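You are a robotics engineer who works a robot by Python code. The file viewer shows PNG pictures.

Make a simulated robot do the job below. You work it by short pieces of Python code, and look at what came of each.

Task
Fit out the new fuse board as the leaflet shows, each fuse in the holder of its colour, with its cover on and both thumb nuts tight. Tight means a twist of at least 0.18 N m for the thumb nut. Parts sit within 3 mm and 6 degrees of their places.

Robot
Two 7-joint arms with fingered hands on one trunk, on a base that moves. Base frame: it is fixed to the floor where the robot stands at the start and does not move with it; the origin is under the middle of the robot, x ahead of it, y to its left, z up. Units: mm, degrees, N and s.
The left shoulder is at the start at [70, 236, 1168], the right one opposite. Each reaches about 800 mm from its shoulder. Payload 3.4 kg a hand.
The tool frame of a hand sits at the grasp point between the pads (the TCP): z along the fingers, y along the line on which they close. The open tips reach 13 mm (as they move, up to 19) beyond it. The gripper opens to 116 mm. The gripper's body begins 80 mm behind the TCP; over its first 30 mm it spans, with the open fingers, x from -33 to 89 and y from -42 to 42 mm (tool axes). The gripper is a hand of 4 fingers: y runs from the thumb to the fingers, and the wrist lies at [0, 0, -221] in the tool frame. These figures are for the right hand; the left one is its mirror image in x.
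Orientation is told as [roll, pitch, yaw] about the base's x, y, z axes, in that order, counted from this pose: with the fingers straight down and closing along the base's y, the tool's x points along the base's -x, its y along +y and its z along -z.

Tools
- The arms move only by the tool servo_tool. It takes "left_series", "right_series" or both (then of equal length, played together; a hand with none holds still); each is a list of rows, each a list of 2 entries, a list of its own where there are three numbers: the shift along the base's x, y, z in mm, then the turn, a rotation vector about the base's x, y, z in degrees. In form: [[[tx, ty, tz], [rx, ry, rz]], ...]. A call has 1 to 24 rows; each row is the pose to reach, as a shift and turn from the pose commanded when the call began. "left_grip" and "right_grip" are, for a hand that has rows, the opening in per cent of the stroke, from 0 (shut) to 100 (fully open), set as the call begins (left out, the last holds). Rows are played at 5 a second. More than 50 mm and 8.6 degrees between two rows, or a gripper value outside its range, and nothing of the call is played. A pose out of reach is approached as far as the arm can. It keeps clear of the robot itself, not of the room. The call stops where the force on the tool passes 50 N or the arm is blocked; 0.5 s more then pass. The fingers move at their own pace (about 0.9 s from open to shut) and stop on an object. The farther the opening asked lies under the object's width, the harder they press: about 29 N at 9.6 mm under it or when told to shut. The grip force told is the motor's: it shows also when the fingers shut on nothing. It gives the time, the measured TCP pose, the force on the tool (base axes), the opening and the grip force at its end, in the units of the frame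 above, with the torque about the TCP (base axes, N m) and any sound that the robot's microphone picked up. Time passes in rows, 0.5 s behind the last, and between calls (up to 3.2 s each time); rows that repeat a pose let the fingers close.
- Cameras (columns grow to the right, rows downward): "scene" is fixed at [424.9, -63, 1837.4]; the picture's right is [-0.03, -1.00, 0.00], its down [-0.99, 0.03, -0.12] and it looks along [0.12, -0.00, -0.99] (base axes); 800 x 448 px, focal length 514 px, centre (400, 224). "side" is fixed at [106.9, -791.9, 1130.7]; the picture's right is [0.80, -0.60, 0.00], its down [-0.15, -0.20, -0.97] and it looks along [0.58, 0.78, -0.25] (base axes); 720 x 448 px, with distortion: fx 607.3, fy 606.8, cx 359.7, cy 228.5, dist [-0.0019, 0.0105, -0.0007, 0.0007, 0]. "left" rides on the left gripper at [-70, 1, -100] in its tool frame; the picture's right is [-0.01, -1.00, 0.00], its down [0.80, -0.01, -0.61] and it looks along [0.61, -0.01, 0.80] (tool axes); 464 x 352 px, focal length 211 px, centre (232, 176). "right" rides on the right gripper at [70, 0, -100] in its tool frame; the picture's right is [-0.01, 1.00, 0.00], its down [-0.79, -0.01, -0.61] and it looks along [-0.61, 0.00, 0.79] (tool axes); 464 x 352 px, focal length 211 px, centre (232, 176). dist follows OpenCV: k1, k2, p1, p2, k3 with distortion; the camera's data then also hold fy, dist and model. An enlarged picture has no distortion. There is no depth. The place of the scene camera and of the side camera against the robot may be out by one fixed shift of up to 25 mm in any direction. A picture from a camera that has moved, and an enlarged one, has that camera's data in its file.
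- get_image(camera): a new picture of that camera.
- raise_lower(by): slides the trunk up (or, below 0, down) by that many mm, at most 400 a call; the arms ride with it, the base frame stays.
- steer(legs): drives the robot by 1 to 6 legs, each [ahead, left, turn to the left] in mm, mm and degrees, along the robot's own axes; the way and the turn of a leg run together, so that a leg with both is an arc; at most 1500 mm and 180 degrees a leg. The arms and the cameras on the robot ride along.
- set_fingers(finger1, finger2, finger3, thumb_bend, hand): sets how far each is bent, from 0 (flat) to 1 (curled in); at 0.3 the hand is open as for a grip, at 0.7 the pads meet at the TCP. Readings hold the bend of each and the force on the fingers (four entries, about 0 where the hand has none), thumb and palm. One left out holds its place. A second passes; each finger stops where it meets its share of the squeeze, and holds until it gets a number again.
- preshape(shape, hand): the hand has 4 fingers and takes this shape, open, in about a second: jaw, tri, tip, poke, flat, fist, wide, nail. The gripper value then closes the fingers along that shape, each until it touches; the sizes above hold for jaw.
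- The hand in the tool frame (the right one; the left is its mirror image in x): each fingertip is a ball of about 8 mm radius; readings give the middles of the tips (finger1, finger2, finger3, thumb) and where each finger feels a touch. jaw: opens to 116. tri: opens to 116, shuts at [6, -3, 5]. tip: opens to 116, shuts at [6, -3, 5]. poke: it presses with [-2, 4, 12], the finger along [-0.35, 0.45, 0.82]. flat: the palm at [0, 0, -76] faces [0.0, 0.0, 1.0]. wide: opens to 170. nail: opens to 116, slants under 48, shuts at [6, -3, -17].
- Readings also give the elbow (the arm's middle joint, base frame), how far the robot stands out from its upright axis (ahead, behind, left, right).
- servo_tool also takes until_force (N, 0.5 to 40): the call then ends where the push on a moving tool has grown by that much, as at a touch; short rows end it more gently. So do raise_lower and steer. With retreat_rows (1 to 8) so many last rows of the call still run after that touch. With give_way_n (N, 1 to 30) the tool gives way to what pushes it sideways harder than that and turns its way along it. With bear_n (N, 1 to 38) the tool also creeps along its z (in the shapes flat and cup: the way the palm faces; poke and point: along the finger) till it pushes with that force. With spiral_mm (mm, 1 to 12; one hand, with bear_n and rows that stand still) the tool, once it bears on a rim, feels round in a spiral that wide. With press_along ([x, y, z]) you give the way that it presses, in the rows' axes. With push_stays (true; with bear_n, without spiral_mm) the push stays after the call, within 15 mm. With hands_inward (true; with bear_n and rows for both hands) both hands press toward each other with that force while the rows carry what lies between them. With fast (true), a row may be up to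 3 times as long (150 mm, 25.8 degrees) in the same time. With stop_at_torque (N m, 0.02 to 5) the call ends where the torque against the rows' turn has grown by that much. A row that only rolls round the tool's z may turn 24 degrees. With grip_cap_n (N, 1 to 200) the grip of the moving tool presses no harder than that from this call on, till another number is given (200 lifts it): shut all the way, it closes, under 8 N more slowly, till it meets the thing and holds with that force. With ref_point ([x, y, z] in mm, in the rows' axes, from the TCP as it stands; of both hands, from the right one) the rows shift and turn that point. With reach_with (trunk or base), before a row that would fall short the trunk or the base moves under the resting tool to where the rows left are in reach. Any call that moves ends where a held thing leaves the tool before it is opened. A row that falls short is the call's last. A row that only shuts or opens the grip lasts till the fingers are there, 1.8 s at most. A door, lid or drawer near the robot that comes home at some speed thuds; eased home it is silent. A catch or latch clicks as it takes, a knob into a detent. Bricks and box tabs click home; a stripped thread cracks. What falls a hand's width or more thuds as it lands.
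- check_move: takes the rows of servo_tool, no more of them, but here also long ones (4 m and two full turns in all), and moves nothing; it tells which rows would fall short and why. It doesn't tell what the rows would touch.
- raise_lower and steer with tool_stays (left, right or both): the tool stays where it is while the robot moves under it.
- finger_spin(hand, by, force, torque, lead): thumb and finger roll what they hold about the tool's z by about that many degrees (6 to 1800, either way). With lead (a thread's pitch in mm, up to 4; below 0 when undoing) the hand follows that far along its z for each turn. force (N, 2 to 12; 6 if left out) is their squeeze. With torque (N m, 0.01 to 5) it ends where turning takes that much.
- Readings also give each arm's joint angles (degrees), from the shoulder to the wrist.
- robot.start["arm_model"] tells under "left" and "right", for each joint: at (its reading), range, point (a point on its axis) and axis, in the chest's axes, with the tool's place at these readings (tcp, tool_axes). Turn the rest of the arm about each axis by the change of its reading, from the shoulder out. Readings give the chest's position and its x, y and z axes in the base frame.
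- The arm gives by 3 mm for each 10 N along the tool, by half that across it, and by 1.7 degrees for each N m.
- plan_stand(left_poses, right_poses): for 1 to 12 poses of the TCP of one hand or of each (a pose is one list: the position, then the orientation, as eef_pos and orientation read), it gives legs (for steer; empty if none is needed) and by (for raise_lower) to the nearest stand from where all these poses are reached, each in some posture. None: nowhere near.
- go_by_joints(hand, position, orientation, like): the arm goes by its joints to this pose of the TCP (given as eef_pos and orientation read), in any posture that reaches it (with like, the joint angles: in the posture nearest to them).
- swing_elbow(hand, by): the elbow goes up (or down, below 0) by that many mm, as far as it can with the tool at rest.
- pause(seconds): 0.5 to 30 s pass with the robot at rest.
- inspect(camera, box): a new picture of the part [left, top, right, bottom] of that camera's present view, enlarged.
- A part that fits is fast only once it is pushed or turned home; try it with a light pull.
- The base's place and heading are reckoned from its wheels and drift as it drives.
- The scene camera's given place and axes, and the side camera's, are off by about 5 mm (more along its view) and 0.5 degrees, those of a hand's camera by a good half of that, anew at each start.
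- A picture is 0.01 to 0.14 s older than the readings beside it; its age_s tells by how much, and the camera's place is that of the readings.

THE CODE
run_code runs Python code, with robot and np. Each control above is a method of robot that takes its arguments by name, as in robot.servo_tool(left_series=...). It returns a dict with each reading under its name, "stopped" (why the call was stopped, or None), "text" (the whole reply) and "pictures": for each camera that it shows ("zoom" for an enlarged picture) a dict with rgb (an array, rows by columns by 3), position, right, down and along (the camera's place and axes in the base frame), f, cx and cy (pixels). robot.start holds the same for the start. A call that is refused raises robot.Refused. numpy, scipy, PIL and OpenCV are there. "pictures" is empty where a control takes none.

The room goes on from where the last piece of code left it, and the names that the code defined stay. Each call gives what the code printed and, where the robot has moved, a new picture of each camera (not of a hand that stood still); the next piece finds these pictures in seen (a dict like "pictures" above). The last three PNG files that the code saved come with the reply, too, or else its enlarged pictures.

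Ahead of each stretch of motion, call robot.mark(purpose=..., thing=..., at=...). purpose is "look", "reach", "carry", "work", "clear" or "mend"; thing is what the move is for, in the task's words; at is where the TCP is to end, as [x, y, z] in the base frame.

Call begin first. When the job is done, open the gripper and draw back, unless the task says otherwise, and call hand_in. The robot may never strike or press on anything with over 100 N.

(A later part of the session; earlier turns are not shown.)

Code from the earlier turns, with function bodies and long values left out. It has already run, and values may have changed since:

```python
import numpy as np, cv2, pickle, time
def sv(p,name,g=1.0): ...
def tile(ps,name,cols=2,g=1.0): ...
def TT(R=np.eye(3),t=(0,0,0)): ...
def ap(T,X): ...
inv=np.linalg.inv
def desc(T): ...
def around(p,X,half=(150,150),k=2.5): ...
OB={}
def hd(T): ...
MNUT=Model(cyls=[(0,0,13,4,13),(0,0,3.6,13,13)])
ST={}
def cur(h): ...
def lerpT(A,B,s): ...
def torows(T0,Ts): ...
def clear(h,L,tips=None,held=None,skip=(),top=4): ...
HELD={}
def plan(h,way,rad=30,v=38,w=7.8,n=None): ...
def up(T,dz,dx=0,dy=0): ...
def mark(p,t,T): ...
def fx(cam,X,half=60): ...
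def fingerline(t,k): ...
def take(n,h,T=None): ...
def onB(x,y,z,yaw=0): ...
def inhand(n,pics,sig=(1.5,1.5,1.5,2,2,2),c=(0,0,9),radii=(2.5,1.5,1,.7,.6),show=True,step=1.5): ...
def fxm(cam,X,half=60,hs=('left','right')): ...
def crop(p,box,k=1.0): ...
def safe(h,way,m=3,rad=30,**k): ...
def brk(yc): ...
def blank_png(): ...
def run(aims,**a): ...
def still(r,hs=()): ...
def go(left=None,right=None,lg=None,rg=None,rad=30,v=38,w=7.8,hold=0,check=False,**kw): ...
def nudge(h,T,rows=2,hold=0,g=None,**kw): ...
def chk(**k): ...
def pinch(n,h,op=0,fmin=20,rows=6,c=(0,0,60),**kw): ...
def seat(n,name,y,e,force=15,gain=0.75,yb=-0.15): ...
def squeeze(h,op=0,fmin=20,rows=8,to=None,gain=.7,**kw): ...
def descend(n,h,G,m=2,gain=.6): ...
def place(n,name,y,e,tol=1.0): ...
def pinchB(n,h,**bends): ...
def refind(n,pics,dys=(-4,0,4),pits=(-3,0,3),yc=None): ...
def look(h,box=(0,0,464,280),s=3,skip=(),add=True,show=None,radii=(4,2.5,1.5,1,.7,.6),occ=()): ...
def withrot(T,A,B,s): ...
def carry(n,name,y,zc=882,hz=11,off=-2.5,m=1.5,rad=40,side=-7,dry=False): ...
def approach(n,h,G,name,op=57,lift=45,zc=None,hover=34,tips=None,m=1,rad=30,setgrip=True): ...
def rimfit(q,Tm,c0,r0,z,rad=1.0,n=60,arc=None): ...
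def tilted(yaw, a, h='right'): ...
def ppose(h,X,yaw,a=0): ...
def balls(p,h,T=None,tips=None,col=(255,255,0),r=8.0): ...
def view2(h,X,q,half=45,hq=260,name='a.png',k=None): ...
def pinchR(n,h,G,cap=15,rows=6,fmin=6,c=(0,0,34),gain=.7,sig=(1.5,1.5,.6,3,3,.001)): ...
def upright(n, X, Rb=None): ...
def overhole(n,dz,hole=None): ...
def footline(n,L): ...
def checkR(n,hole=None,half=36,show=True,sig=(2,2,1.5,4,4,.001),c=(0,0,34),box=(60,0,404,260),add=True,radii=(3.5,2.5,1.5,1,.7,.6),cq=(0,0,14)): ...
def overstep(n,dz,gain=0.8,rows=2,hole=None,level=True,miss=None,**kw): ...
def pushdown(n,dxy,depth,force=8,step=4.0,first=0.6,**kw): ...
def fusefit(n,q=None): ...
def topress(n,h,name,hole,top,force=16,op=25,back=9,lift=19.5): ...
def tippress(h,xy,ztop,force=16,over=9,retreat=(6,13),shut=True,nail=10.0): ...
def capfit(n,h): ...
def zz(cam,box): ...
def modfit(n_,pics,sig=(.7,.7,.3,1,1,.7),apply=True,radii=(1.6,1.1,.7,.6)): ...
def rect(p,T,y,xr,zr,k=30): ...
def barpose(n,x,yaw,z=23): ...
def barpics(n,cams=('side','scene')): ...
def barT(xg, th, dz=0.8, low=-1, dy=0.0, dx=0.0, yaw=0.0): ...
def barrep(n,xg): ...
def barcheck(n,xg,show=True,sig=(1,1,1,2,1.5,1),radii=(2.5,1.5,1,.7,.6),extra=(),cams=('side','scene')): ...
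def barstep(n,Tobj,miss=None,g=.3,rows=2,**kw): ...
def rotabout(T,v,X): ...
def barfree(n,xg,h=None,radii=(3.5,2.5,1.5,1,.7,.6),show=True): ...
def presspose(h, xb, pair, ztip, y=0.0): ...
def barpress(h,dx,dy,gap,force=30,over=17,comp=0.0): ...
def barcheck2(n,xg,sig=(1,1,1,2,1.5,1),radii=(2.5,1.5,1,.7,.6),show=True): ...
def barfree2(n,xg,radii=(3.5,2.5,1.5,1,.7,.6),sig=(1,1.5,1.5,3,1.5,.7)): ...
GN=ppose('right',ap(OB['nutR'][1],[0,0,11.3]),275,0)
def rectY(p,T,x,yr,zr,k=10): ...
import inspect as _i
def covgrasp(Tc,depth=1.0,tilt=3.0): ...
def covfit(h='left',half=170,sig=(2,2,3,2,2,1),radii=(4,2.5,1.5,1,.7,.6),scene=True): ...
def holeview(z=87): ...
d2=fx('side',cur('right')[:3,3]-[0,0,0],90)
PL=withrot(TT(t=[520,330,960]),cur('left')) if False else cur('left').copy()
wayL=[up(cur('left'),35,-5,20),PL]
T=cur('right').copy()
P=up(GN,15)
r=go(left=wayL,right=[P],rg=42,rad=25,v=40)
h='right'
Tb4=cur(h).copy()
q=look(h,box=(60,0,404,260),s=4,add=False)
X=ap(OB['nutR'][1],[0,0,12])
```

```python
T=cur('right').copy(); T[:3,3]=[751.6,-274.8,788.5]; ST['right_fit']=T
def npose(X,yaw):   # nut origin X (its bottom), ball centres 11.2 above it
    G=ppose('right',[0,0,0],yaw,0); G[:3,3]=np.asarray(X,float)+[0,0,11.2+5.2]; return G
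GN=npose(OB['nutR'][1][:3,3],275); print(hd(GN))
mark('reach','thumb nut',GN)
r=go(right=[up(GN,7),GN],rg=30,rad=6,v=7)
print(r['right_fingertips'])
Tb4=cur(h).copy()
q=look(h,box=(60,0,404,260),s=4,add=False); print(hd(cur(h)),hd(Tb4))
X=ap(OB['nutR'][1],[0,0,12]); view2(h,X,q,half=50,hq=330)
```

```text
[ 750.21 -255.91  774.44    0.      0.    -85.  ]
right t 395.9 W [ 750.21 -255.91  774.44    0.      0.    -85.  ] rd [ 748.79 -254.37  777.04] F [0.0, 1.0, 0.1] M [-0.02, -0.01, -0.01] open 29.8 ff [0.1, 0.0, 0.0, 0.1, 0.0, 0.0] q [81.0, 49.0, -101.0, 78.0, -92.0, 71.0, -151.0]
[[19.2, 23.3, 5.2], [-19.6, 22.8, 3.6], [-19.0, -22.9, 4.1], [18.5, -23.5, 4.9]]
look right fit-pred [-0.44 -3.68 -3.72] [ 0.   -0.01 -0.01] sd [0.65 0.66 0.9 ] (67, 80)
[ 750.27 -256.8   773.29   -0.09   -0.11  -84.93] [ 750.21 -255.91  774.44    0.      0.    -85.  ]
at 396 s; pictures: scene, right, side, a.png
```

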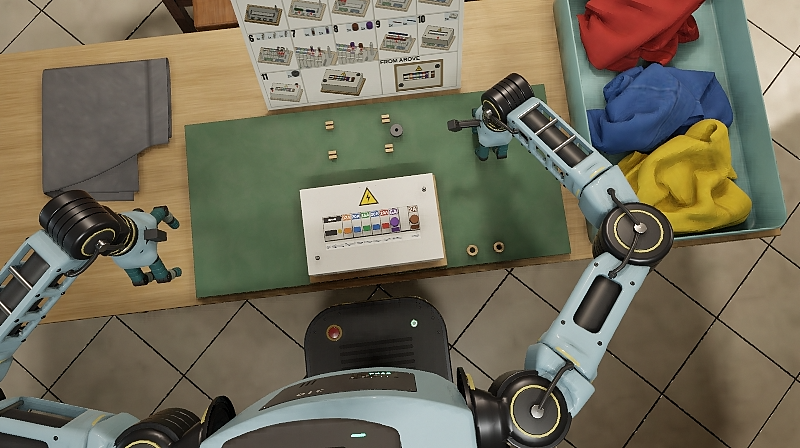

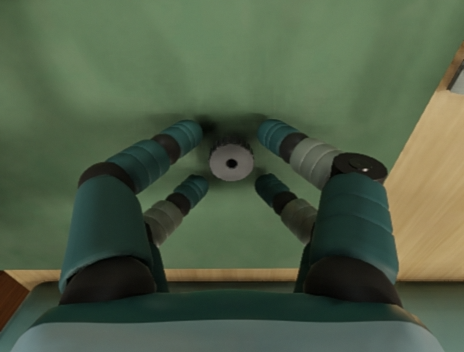

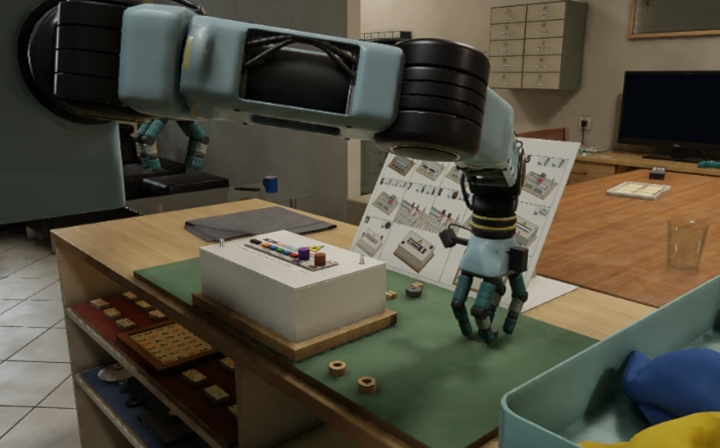

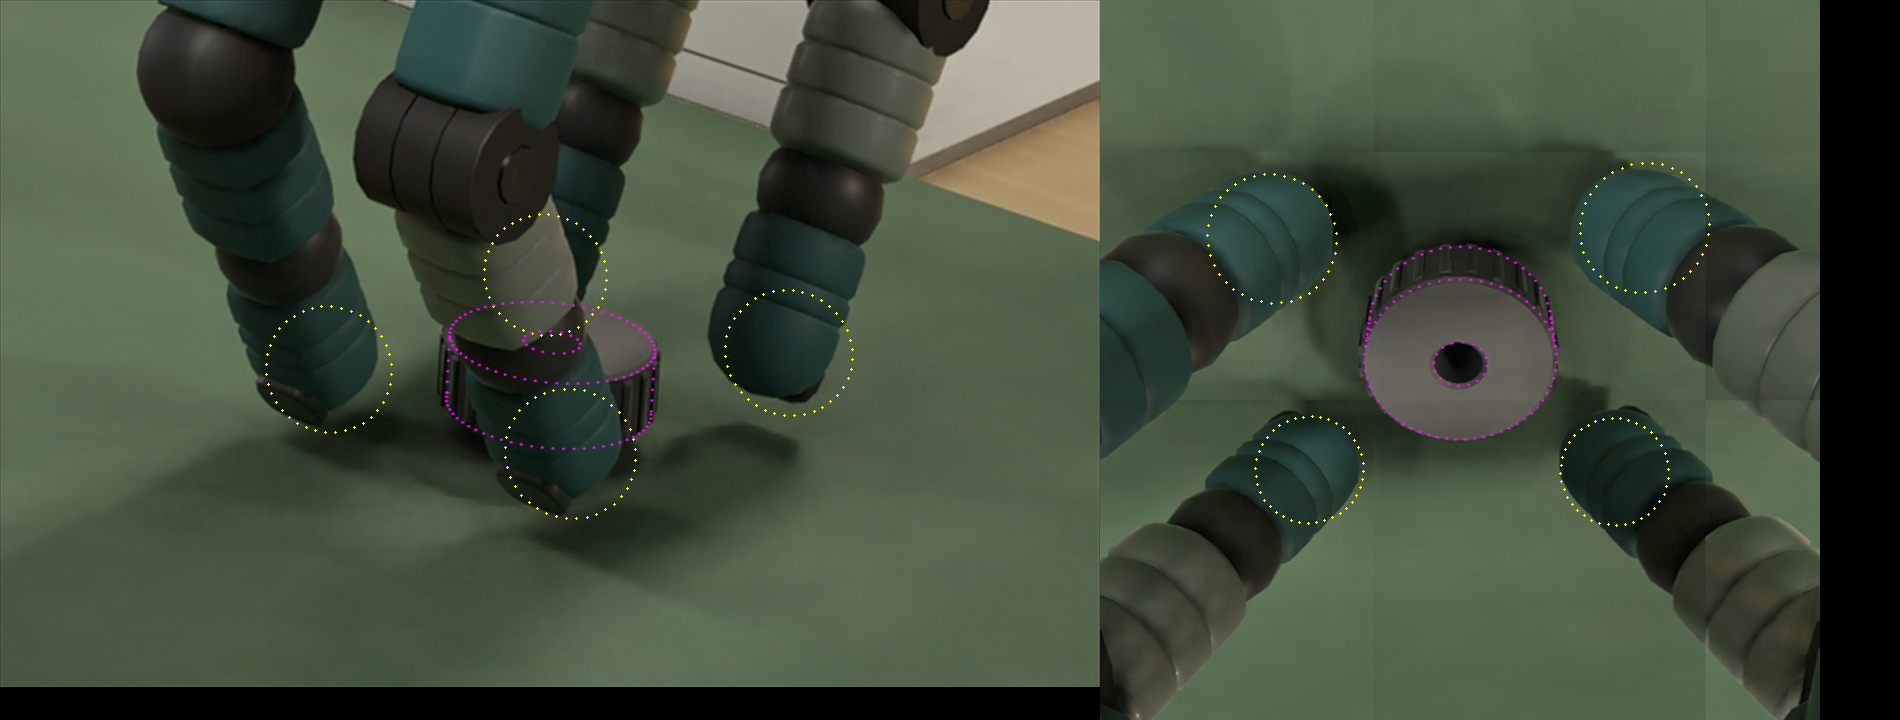

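```python
T=cur('right').copy(); T[:3,3]=[750.2,-255.1,776.0]; ST['right_fit']=T
r=squeeze(h,0,fmin=5,rows=5,to=GN,gain=.9,grip_cap_n=14)
print(r['right_opening'],r['right_gripper_force'],r['right_bend'])
Tb4=cur(h).copy()
q=look(h,box=(60,0,404,260),s=4,add=False); print(hd(cur(h)),hd(Tb4)); ST['right_fit']=Tb4
view2(h,X,q,half=40,hq=280)
```

```text
right t 397.5 W [ 750.21 -255.83  774.6    -0.01   -0.01  -84.99] rd [ 747.39 -255.07  774.64] F [-0.11, 0.17, 0.15] M [0.03, 0.0, 0.01] open 0.0 ff [0.0, 0.9, 0.8, 0.1, 0.1, 0.0] q [81.0, 49.0, -101.0, 78.0, -92.0, 71.0, -150.0]
right t 398.1 W [ 750.21 -255.83  774.6    -0.01   -0.01  -84.99] rd [ 747.39 -255.27  774.24] F [-0.1, 0.18, 0.01] M [-0.02, 0.0, -0.01] open 0.0 ff [0.0, 0.1, 0.0, 0.1, 0.1, 0.0] q [81.0, 49.0, -101.0, 78.0, -92.0, 71.0, -150.0]
right t 398.7 W [ 750.21 -255.83  774.6    -0.01   -0.01  -84.99] rd [ 747.39 -255.27  774.34] F [-0.13, 0.13, -0.11] M [0.01, -0.02, -0.02] open 0.0 ff [0.0, 2.7, 2.7, 0.0, 0.1, 0.0] q [81.0, 49.0, -101.0, 78.0, -92.0, 71.0, -150.0]
right t 399.3 W [ 750.21 -255.83  774.6    -0.01   -0.01  -84.99] rd [ 747.39 -255.27  774.24] F [-0.11, 0.03, 0.31] M [0.0, 0.02, -0.01] open 0.0 ff [0.0, 0.0, 0.0, 0.1, 0.1, 0.0] q [81.0, 49.0, -101.0, 78.0, -92.0, 71.0, -150.0]
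right t 399.9 W [ 750.21 -255.83  774.6    -0.01   -0.01  -84.99] rd [ 747.39 -255.27  774.34] F [-0.3, 0.29, 0.11] M [0.0, 0.02, 0.01] open 0.0 ff [0.1, 0.5, 0.8, 0.0, 0.1, 0.0] q [81.0, 49.0, -101.0, 78.0, -92.0, 71.0, -150.0]
right t 400.5 W [ 750.21 -255.83  774.6    -0.01   -0.01  -84.99] rd [ 747.39 -255.27  774.34] F [0.0, -0.13, 0.02] M [-0.01, -0.01, 0.01] open 0.0 ff [0.0, 0.2, 0.3, 0.1, 0.0, 0.1] q [81.0, 49.0, -101.0, 78.0, -92.0, 71.0, -150.0]
[[19.3, 6.8, 5.3], [-18.7, 3.1, 2.3], [-19.5, -2.7, 1.8], [19.4, -4.2, 5.2]] None
Traceback (most recent call last):
  File "code196", line 2, in <module>
    r=squeeze(h,0,fmin=5,rows=5,to=GN,gain=.9,grip_cap_n=14)
  File "code67", line 9, in squeeze
    assert sorted(r[h+'_finger forces'])[-2]>fmin,'no squeeze'
           ^^^^^^^^^^^^^^^^^^^^^^^^^^^^^^^^^^^^^^
AssertionError: no squeeze
at 401 s; pictures: scene, right, side
```

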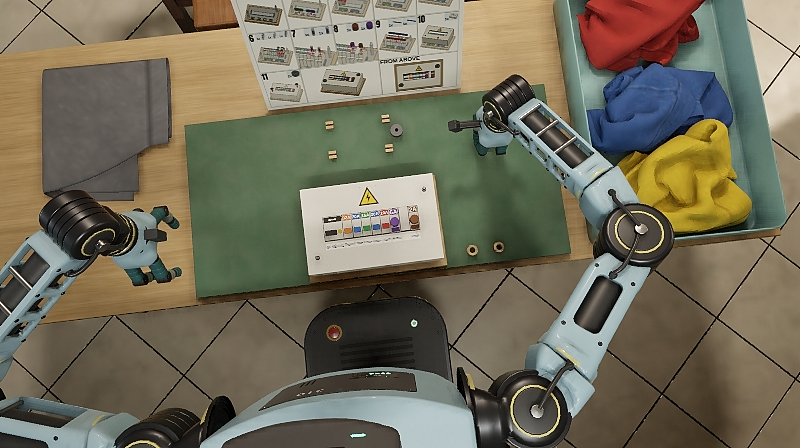

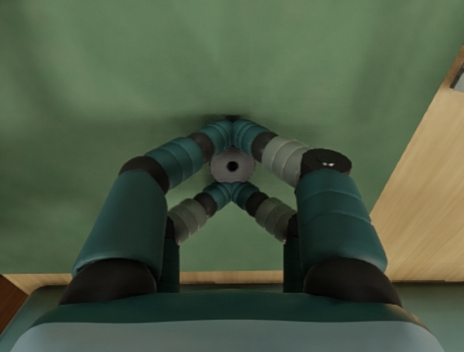

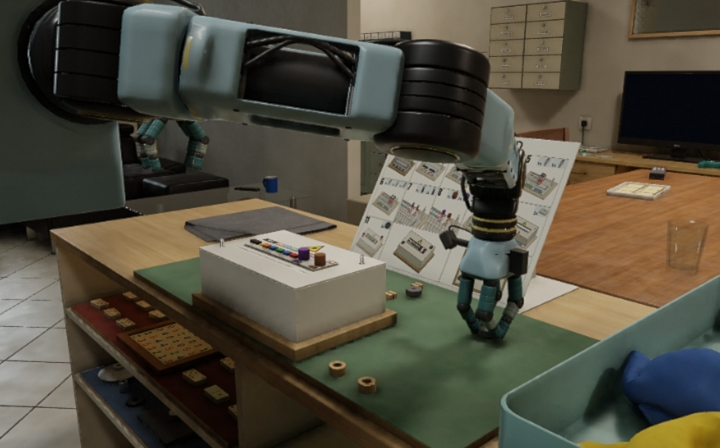

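```python
print(ST['r']['text'][ST['r']['text'].find('right_eef'):][:900])
Tb4=cur(h).copy()
q=look(h,box=(60,0,404,260),s=5,add=False); print(hd(cur(h)),hd(Tb4)); ST['right_fit']=Tb4
X=ap(OB['nutR'][1],[0,0,12]); dz=fx('side',X,35)
tile([crop(dz,(0,0)+dz['rgb'].shape[1::-1],1000/dz['rgb'].shape[1]),around(q,X,(300,300),1.4)],'a.png',g=.6)
```

```text
right_eef_pos: [749.6, -254.3, 778.0]
right_orientation: [0.1, 0.4, -85.1]
right_force: [-0.9, -0.4, 0.6]
right_mean force: [0.0, -0.13, 0.02]
right_torque: [-0.01, -0.01, 0.01]
right_opening: 0.0
right_gripper_force: 6.2
right_shape: tip
right_bend: [0.7, 0.73, 0.73, 0.7]
right_finger forces: [0.0, 0.2, 0.3, 0.1, 0.0, 0.1]
right_fingertips: [[19.3, 6.8, 5.3], [-18.7, 3.1, 2.3], [-19.5, -2.7, 1.8], [19.4, -4.2, 5.2]]
right_joint angles: [80.7, 49.3, -101.1, 77.8, -92.2, 70.6, -150.5]
right_elbow: [496.4, -395.1, 1101.7]
trunk travel left (down, up): [-645.0, 295.0]
robot x, y, heading: [193.8, 7.6, 5.0]
stands out: [581.0, 263.0, 567.0, 492.0]
chest position: [196.3, 7.6, 1137.6]
chest axes: [[0.9963, 0.0854, -0.0025], [-0.0854, 0.9963, -0.0002], [0.0025, 0.0004, 1.0]]
stops so far: 1
look right fit-pred [-0.39 -0.42 -0.62] [ 0.    0.01 -0.01] sd [0.7  0.7  2.59] (14, 19)
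[ 749.48 -254.97  773.24    0.14    0.27  -85.18] [ 750.21 -255.83  774.6    -0.01   -0.01  -84.99]
at 401 s; pictures: a.png
```

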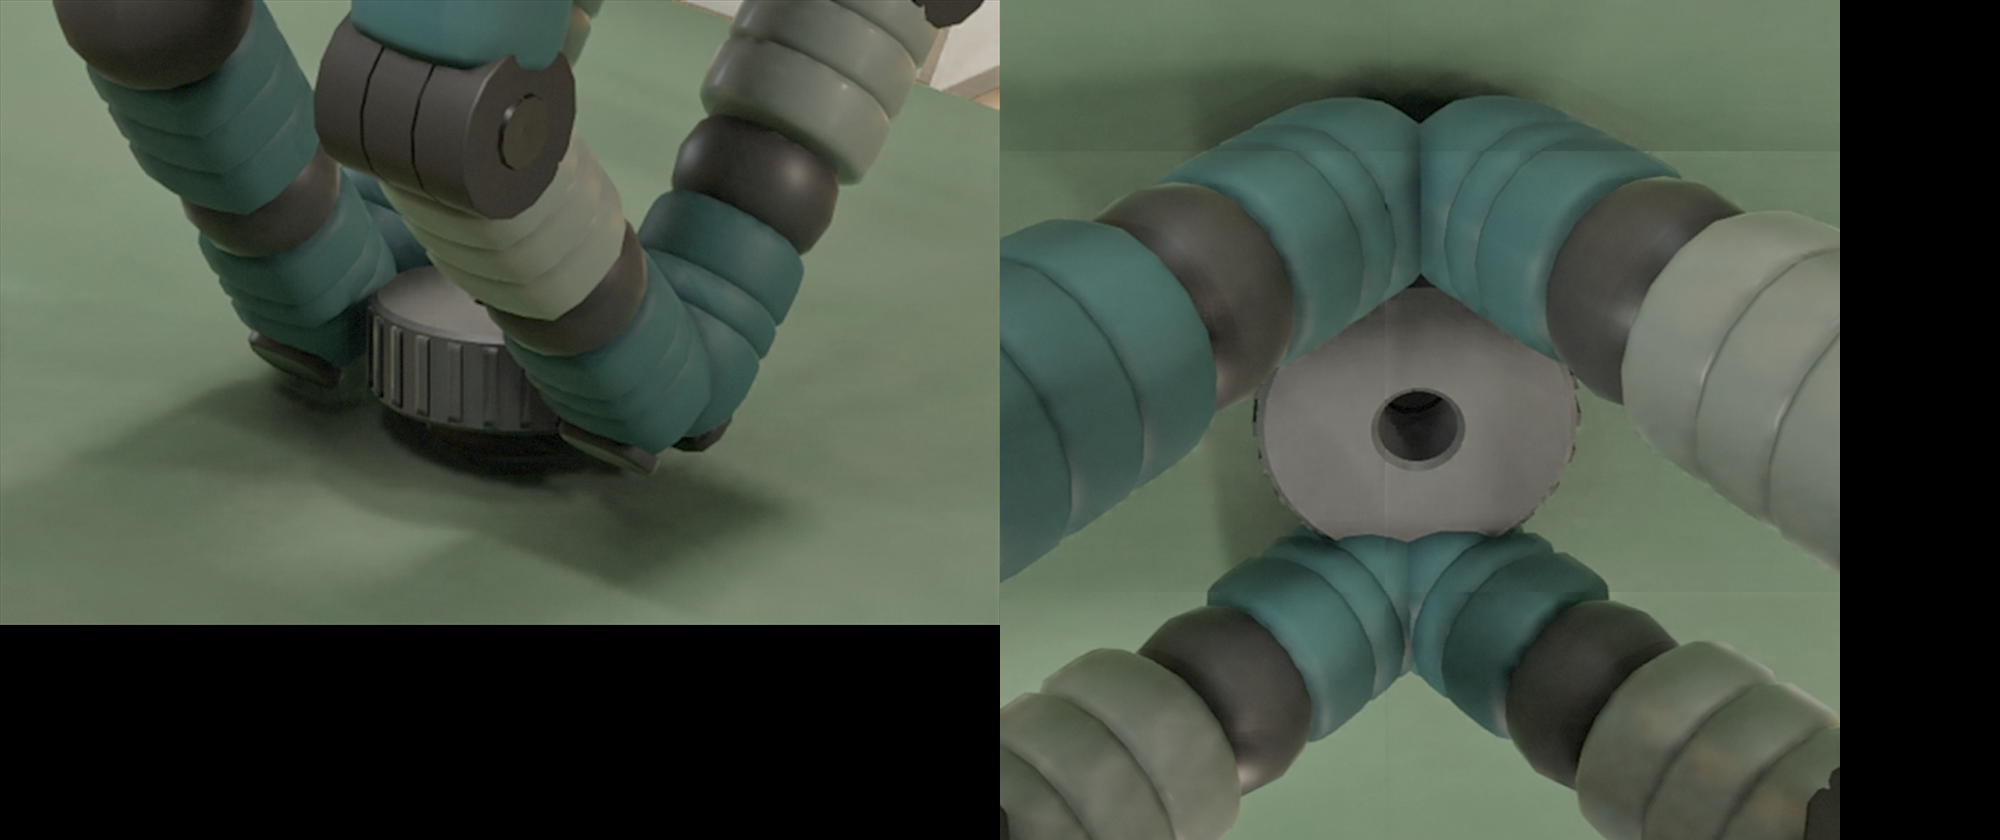

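```python
T0=cur(h); T1=T0@TT(t=[-19,0,0.3])
Ts=[T0,lerpT(T0,T1,.25),lerpT(T0,T1,.7),T1]
mark('mend','thumb nut',T1)
r=run({h:T1},right_series=torows(T0,Ts),right_grip=37/1.16)
print(r['right_fingertips'])
Tb4=cur(h).copy()
q=look(h,box=(60,0,404,260),s=4,add=False); print(hd(cur(h)),hd(Tb4)); 
X=ap(OB['nutR'][1],[0,0,12]); print(ap(inv(cur(h)),X)); view2(h,X,q,half=40,hq=300)
```

```text
right t 402.4 W [ 751.87 -274.76  774.3    -0.01   -0.01  -84.99] rd [ 750.39 -274.47  772.54] F [0.1, -0.2, -0.5] M [0.0, 0.0, -0.01] open 36.2 ff [0.0, 0.0, 0.0, 0.0, 0.0, 0.1] q [80.0, 51.0, -101.0, 77.0, -92.0, 70.0, -154.0]
[[18.6, 25.8, 5.6], [-18.6, 27.7, 4.5], [-19.8, -26.1, 4.8], [19.0, -27.3, 5.2]]
look right fit-pred [ 0.88 -1.39 -4.39] [ 0.03 -0.02  0.01] sd [0.59 0.62 0.84] (73, 78)
[ 752.08 -275.87  768.73    0.26    0.34  -85.1 ] [ 751.87 -274.76  774.3    -0.01   -0.01  -84.99]
[20.05 -0.15 -1.19]
at 402 s; pictures: scene, right, side, a.png
```

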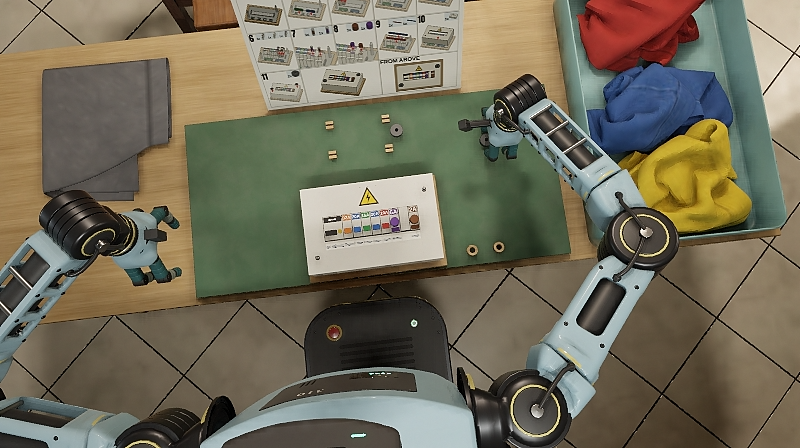

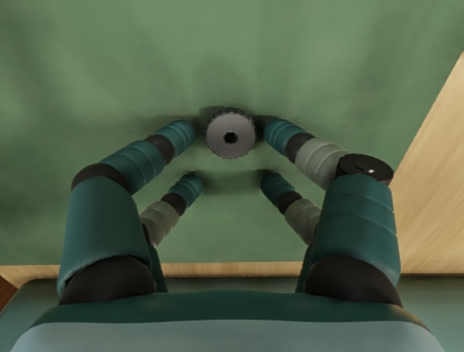

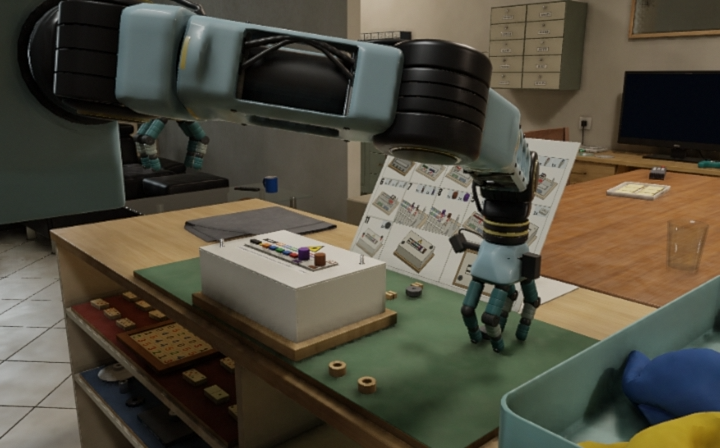

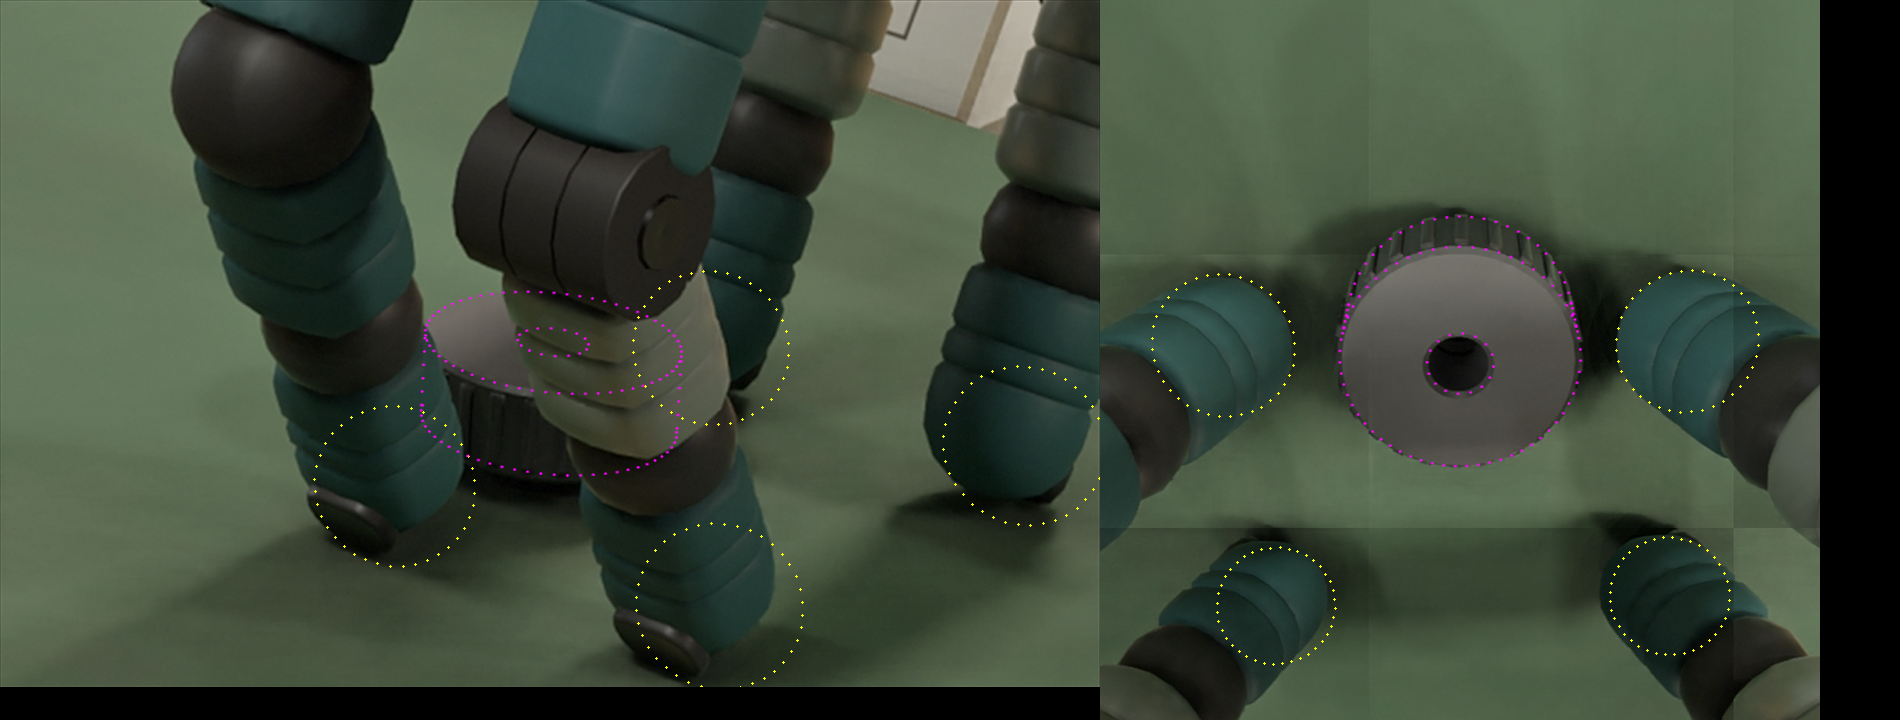

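```python
T=cur(h).copy(); T[:3,3]=[752.0,-274.2,772.3]; ST['right_fit']=T
r=squeeze(h,0,fmin=5,rows=4,to=up(T,1.5,0,-0.5),gain=1,grip_cap_n=10)
print(r['right_opening'],r['right_gripper_force'],r['right_bend'])
print(type(MNUT),vars(MNUT).keys(),[m for m in dir(MNUT) if not m.startswith('_')])
for k,v in vars(MNUT).items(): print(k,np.shape(v) if not isinstance(v,list) else v[:6])
```

```text
right t 403.8 W [ 752.   -274.7   773.8     0.26    0.34  -85.1 ] rd [ 749.59 -275.17  774.74] F [-0.2, -0.05, 0.47] M [0.03, 0.01, 0.04] open 15.8 ff [0.4, 0.0, 0.0, 0.0, 0.4, 0.1] q [80.0, 51.0, -101.0, 76.0, -92.0, 71.0, -154.0]
right t 404.4 W [ 752.   -274.7   773.8     0.26    0.34  -85.1 ] rd [ 749.59 -275.17  774.74] F [-0.2, -0.04, 0.3] M [0.02, 0.04, 0.01] open 13.7 ff [8.5, 0.0, 0.0, 0.1, 8.1, 0.0] q [80.0, 51.0, -101.0, 76.0, -92.0, 71.0, -154.0]
[[19.2, 18.1, 4.4], [-18.9, 3.7, 3.2], [-18.7, -7.1, 5.2], [19.9, -19.0, 4.9]] [[17.4, 12.2, 5.0], None, None, [19.5, -12.7, 4.7]]
13.7 10.3 [0.63, 0.72, 0.71, 0.62]
<class 'Model'> dict_keys(['boxes', 'edges', 'cyls']) ['boxes', 'cyls', 'edges', 'hides', 'samples']
boxes []
edges []
cyls [(0, 0, 13, 4, 13), (0, 0, 3.6, 13, 13)]
at 404 s; pictures: scene, right, side
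```

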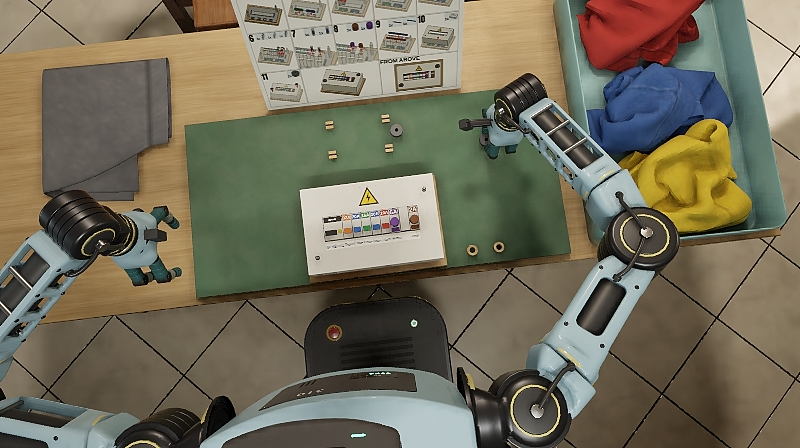

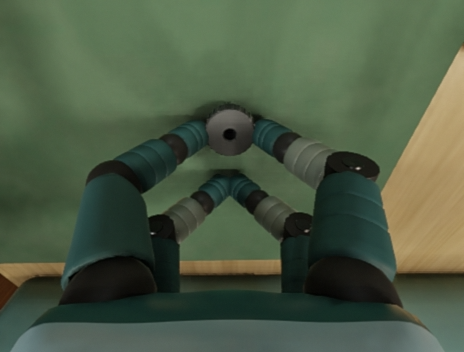

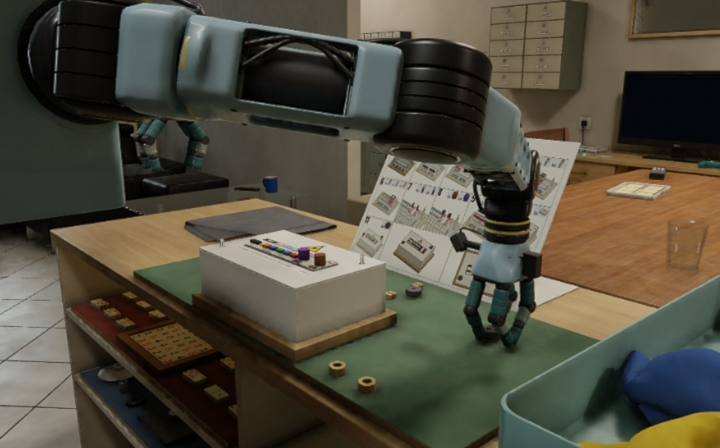

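```python
print(ST['r']['text'].split('right_elbow')[1][:200])
print([ (j['range'],j['at']) for j in robot.start['arm_model']['right']['joints']] if 'joints' in robot.start['arm_model']['right'] else robot.start['arm_model']['right'])
MNUT.cyls=[(0,0,13.35,4,13),(0,0,3.6,13,13)]
take('nutR','right'); print(desc(HELD['nutR']))
STUD={'far':ap(OB['board'][1],[52,-108,87]),'near':ap(OB['board'][1],[-52,108,87])}; print(STUD)
def nutpose(n,X,yaw):
    R=ppose('right',[0,0,0],yaw,0)[:3,:3]; return TT(R,np.asarray(X,float)-R@HELD[n][:3,3])
for yaw in (320,330,340):
    G=nutpose('nutR',STUD['far']+[0,0,8],yaw)
    way=[up(cur(h),135),up(G,12),G]
    t=go(right=way,check=True); print(yaw,t)
    T0,L,Ts,n=plan(h,way); print(robot.check_move(right_series=torows(T0,Ts))['text'][:600])
```

```text
: [488.0, -398.9, 1099.1]
trunk travel left (down, up): [-645.0, 295.0]
robot x, y, heading: [193.8, 7.6, 5.0]
stands out: [590.0, 263.0, 567.0, 496.0]
chest position: [196.3, 7.5, 1137.6]
chest axes:
{'at': [55.24, 60.85, -39.0, 124.44, -92.96, 115.12, 145.53], 'range': [[-66.0, 170.0], [-23.0, 147.0], [-147.0, 147.0], [2.0, 144.0], [-164.0, 164.0], [-115.0, 115.0], [-172.0, 172.0]], 'point': [[66.6, -168.3, 0.4], [66.6, -235.2, 0.5], [99.5, -306.9, -22.2], [201.9, -465.3, -65.6], [275.4, -408.4, -25.4], [380.7, -254.3, 62.5], [380.9, -254.3, 7.5]], 'axis': [[0.0, -1.0, 0.0008], [-0.5678, -0.0006, -0.8232], [0.401, -0.8736, -0.2759], [-0.2015, -0.3779, 0.9037], [0.5102, 0.747, 0.4261], [-0.8246, 0.5657, -0.0044], [0.0047, -0.001, -1.0]], 'slides': [False, False, False, False, False, False, False], 'tcp': [381.7, -254.5, -158.9], 'tool_axes': [[-1.0, -0.0002, -0.0047], [-0.0002, 1.0, -0.001], [0.0047, -0.001, -1.0]]}
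[ 18.78  -0.25  15.87 179.64  -0.23  94.9 ]
{'far': array([ 629.89, -115.88,  868.34]), 'near': array([504.98,  88.74, 868.34])}
320 every row is in reach
every row is in reach
right fingertips at the last pose, as now bent (base frame): [[643.0, -100.0, 893.0], [663.0, -136.0, 894.0], [655.0, -145.0, 894.0], [619.0, -129.0, 893.0]]
330 right hand would fall short: row 12 (row 12: joint 7 at its end (1 is at the shoulder); short by 11.0 mm and 1.0 degrees; another posture of the arm reaches the last pose; with reach_with the robot looks for a place from which the rows are in reach)
right hand would fall short: row 12 (row 12: joint 7 at its end (1 is at the shoulder); short by 11.0 mm and 1.0 degrees; another posture of the arm reaches the last pose; with reach_with the robot looks for a place from which the rows are in reach)
right fingertips at the last pose, as now bent (base frame): [[640.0, -98.0, 893.0], [666.0, -130.0, 894.0], [660.0, -140.0, 894.0], [621.0, -131.0, 893.0]]
340 right hand would fall short: row 11, 12, 13, 14 (row 11: joint 7 at its end (1 is at the shoulder); short by 21.0 mm and 8.0 degrees; another posture of the arm reaches the last pose; with reach_with the robot looks for a place from which the rows are in reach)
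right hand would fall short: row 11, 12, 13, 14 (row 11: joint 7 at its end (1 is at the shoulder); short by 21.0 mm and 8.0 degrees; another posture of the arm reaches the last pose; with reach_with the robot looks for a place from which the rows are in reach)
right fingertips at the last pose, as now bent (base frame): [[637.0, -97.0, 893.0], [668.0, -124.0, 894.0], [664.0, -134.0, 894.0], [624.0, -133.0, 893.0]]
at 404 s; pictures: scene, side
```

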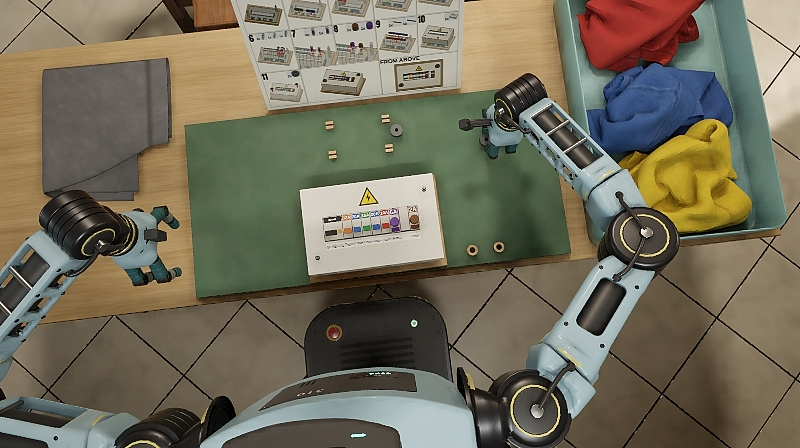

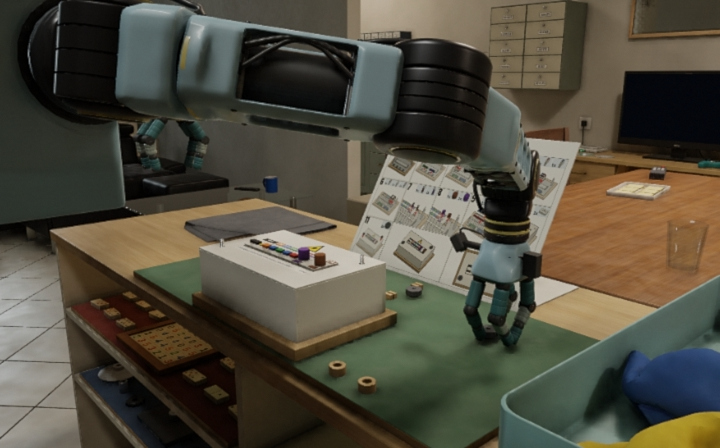

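```python
G=nutpose('nutR',STUD['far']+[0,0,8],305)
way=[up(cur(h),112,-15,15),up(G,22),G]
c=clear(h,plan(h,way,25)[1],held='nutR',skip=['mat']); print(c)
mark('carry','thumb nut',G)
r=go(right=way,rad=25,v=30)
print(r['right_fingertips'],r.get('right_touch'))
Tb4=cur(h).copy()
q=look(h,box=(0,0,464,280),s=4,add=False); print(hd(cur(h)),hd(Tb4))
X=ap(cur(h)@HELD['nutR'],[0,0,4]); dz=fxm('side',X,36)
T=inhand('nutR',[q,dz],sig=(1.5,1.5,2,3,3,.001),c=(0,0,10),radii=(2.5,1.5,1,.7,.6),step=.7)
print('nut-stud',T[:3,3]-STUD['far'],np.degrees(T[:2,2]),desc(HELD['nutR']))
view2(h,X,q,half=36,hq=300)
```

```text
[(16.2, 'board', 'held', np.float64(1.0)), (23.4, 'cover', 'f4', np.float64(1.0)), (30.2, 'hB', 'held', np.float64(1.0)), (34.3, 'bbar', 'held', np.float64(1.0))]
!! reading differs from aim [-0.61 -0.64  4.88]
right t 407.4 W [ 642.11 -130.96  896.42   -0.25   -0.23  -55.05] rd [ 640.25 -131.76  897.1 ] F [-0.2, -0.4, -0.2] M [-0.01, 0.01, 0.01] open 12.7 ff [4.6, 0.1, 0.1, 0.0, 4.5, 0.0] q [94.0, 50.0, -98.0, 112.0, -90.0, 85.0, -148.0]
[[19.2, 18.1, 4.4], [-18.8, 4.2, 5.0], [-19.1, -7.8, 4.7], [19.9, -19.0, 4.9]] [[16.6, 13.3, 5.8], None, None, [19.6, -12.8, 4.9]]
look right fit-pred [-1.26 -1.55  0.07] [ 0.08 -0.08  0.18] sd [0.26 0.42 0.26] (232, 270)
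[ 640.84 -132.52  896.49   -0.14   -0.21  -54.87] [ 642.11 -130.96  896.42   -0.25   -0.23  -55.05]
inhand nutR moved [-0.88  0.39  0.66] [-0.79 -0.96  0.  ] sd [0.09 0.09 0.15 0.86 1.02 0.  ] [(186, 211, 0.17), (55, 55, 0.09)] 
  on board [  51.12 -109.16   99.87   -1.75   -0.08   24.53]
nut-stud [-0.76 -1.24 12.87] [-0.95  1.47] [ 19.39  -0.69  15.2  178.48   0.2   94.91]
at 407 s; pictures: scene, right, side, a.png
```

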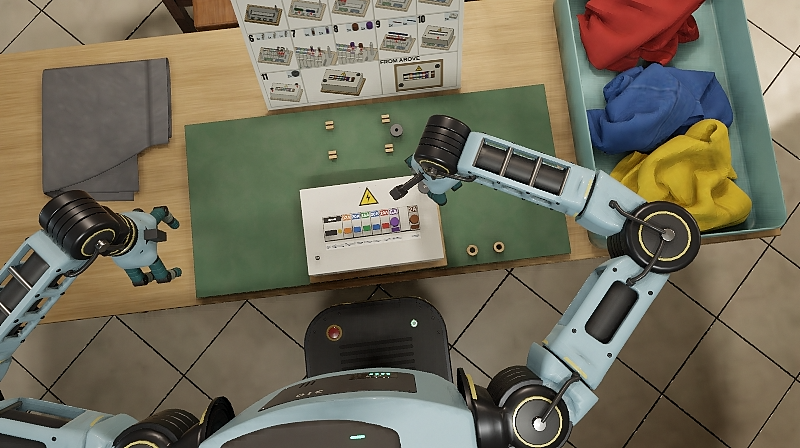

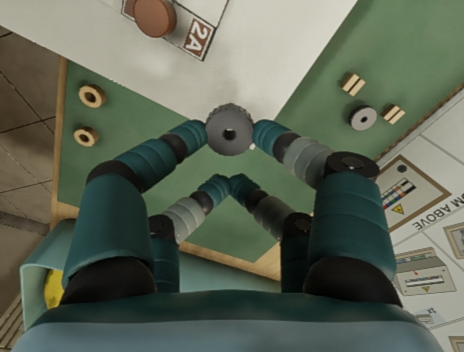

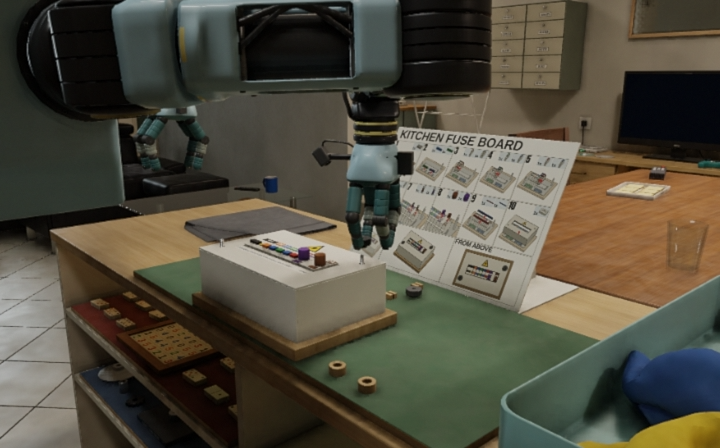

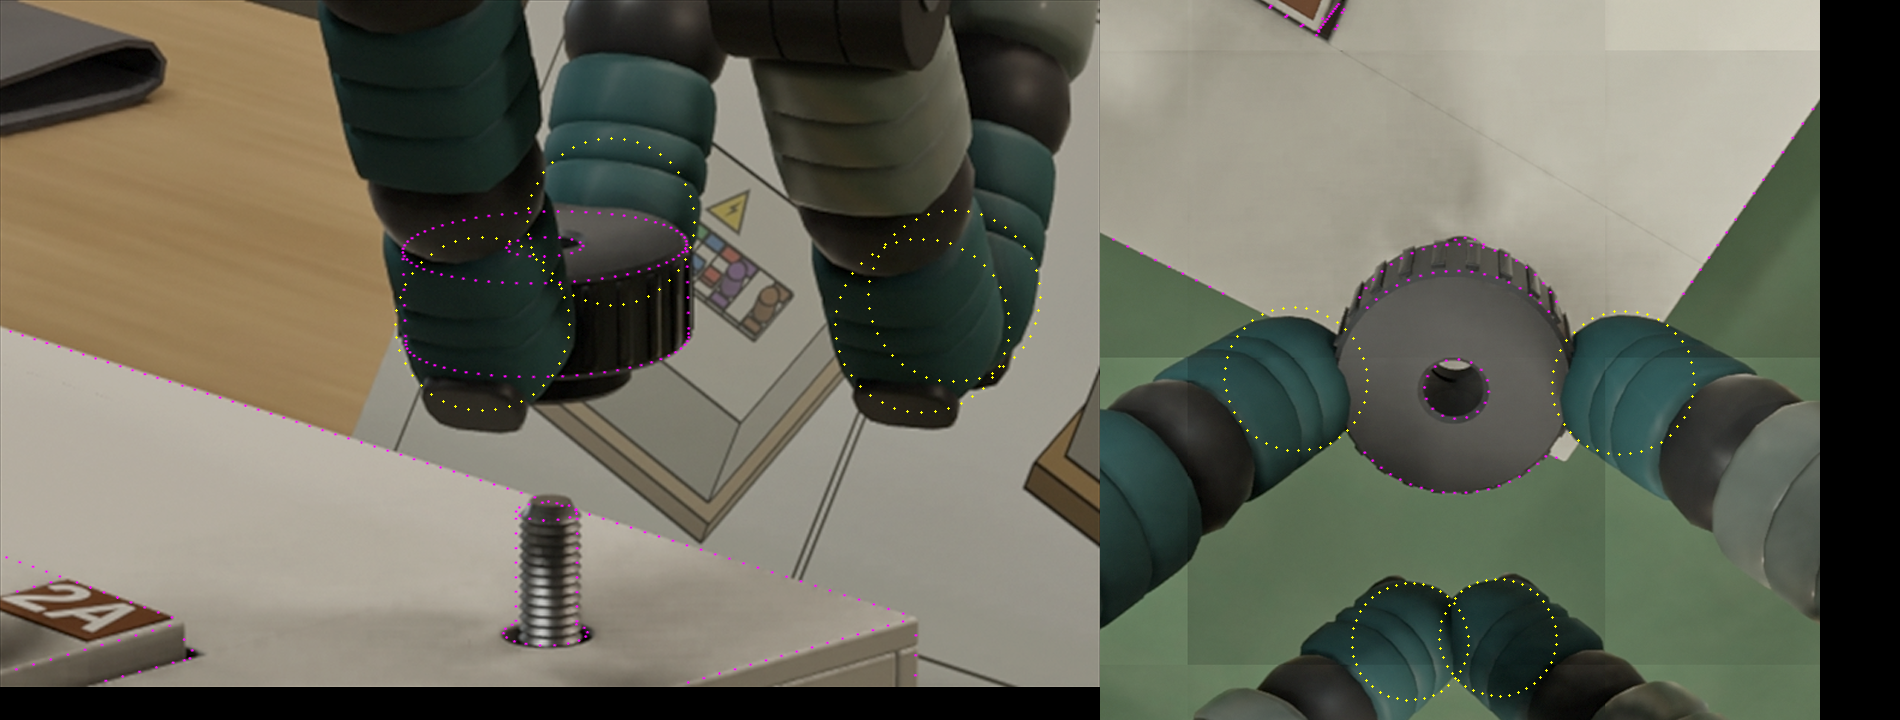

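```python
STUD['far']=STUD['far']+[0.25,-0.2,0]
def nutcheck(n,S,show=True,half=30):
    h='right'; q=look(h,box=(0,0,464,280),s=4,add=False)
    X=ap(cur(h)@HELD[n],[0,0,4]); dz=fxm('side',X,half)
    T=inhand(n,[q,dz],sig=(1.5,1.5,2,3,3,.001),c=(0,0,10),radii=(2.5,1.5,1,.7,.6),step=.7,show=False)
    e=T[:3,3]-S; print('nut-stud',e,'lean',np.degrees(T[:2,2]),'held',desc(HELD[n]))
    if show: view2(h,X,q,half=half,hq=300)
    else: blank_png()
    return e
e=OB['nutR'][1][:3,3]-STUD['far']
G=TT(t=[-e[0]*.9,-e[1]*.9,-(e[2]-4.5)])@cur(h)
mark('carry','thumb nut',G)
r=nudge(h,G,rows=4)
e=nutcheck('nutR',STUD['far'])
```

```text
right t 408.5 W [ 641.76 -131.58  888.12   -0.14   -0.21  -54.87] rd [ 641.05 -131.46  885.8 ] F [0.1, -0.6, 0.0] M [-0.02, 0.01, -0.05] open 12.7 ff [4.5, 0.0, 0.1, 0.0, 4.5, 0.0] q [93.0, 50.0, -98.0, 112.0, -91.0, 84.0, -148.0]
look right fit-pred [-0.81 -0.43 -1.76] [ 0.1  -0.05  0.04] sd [0.25 0.39 0.25] (225, 264)
nut-stud [-0.14  0.18  2.01] lean [-2.63  1.13] held [ 19.36  -0.54  15.29 177.83   1.89  94.9 ]
at 408 s; pictures: scene, right, side, a.png
```

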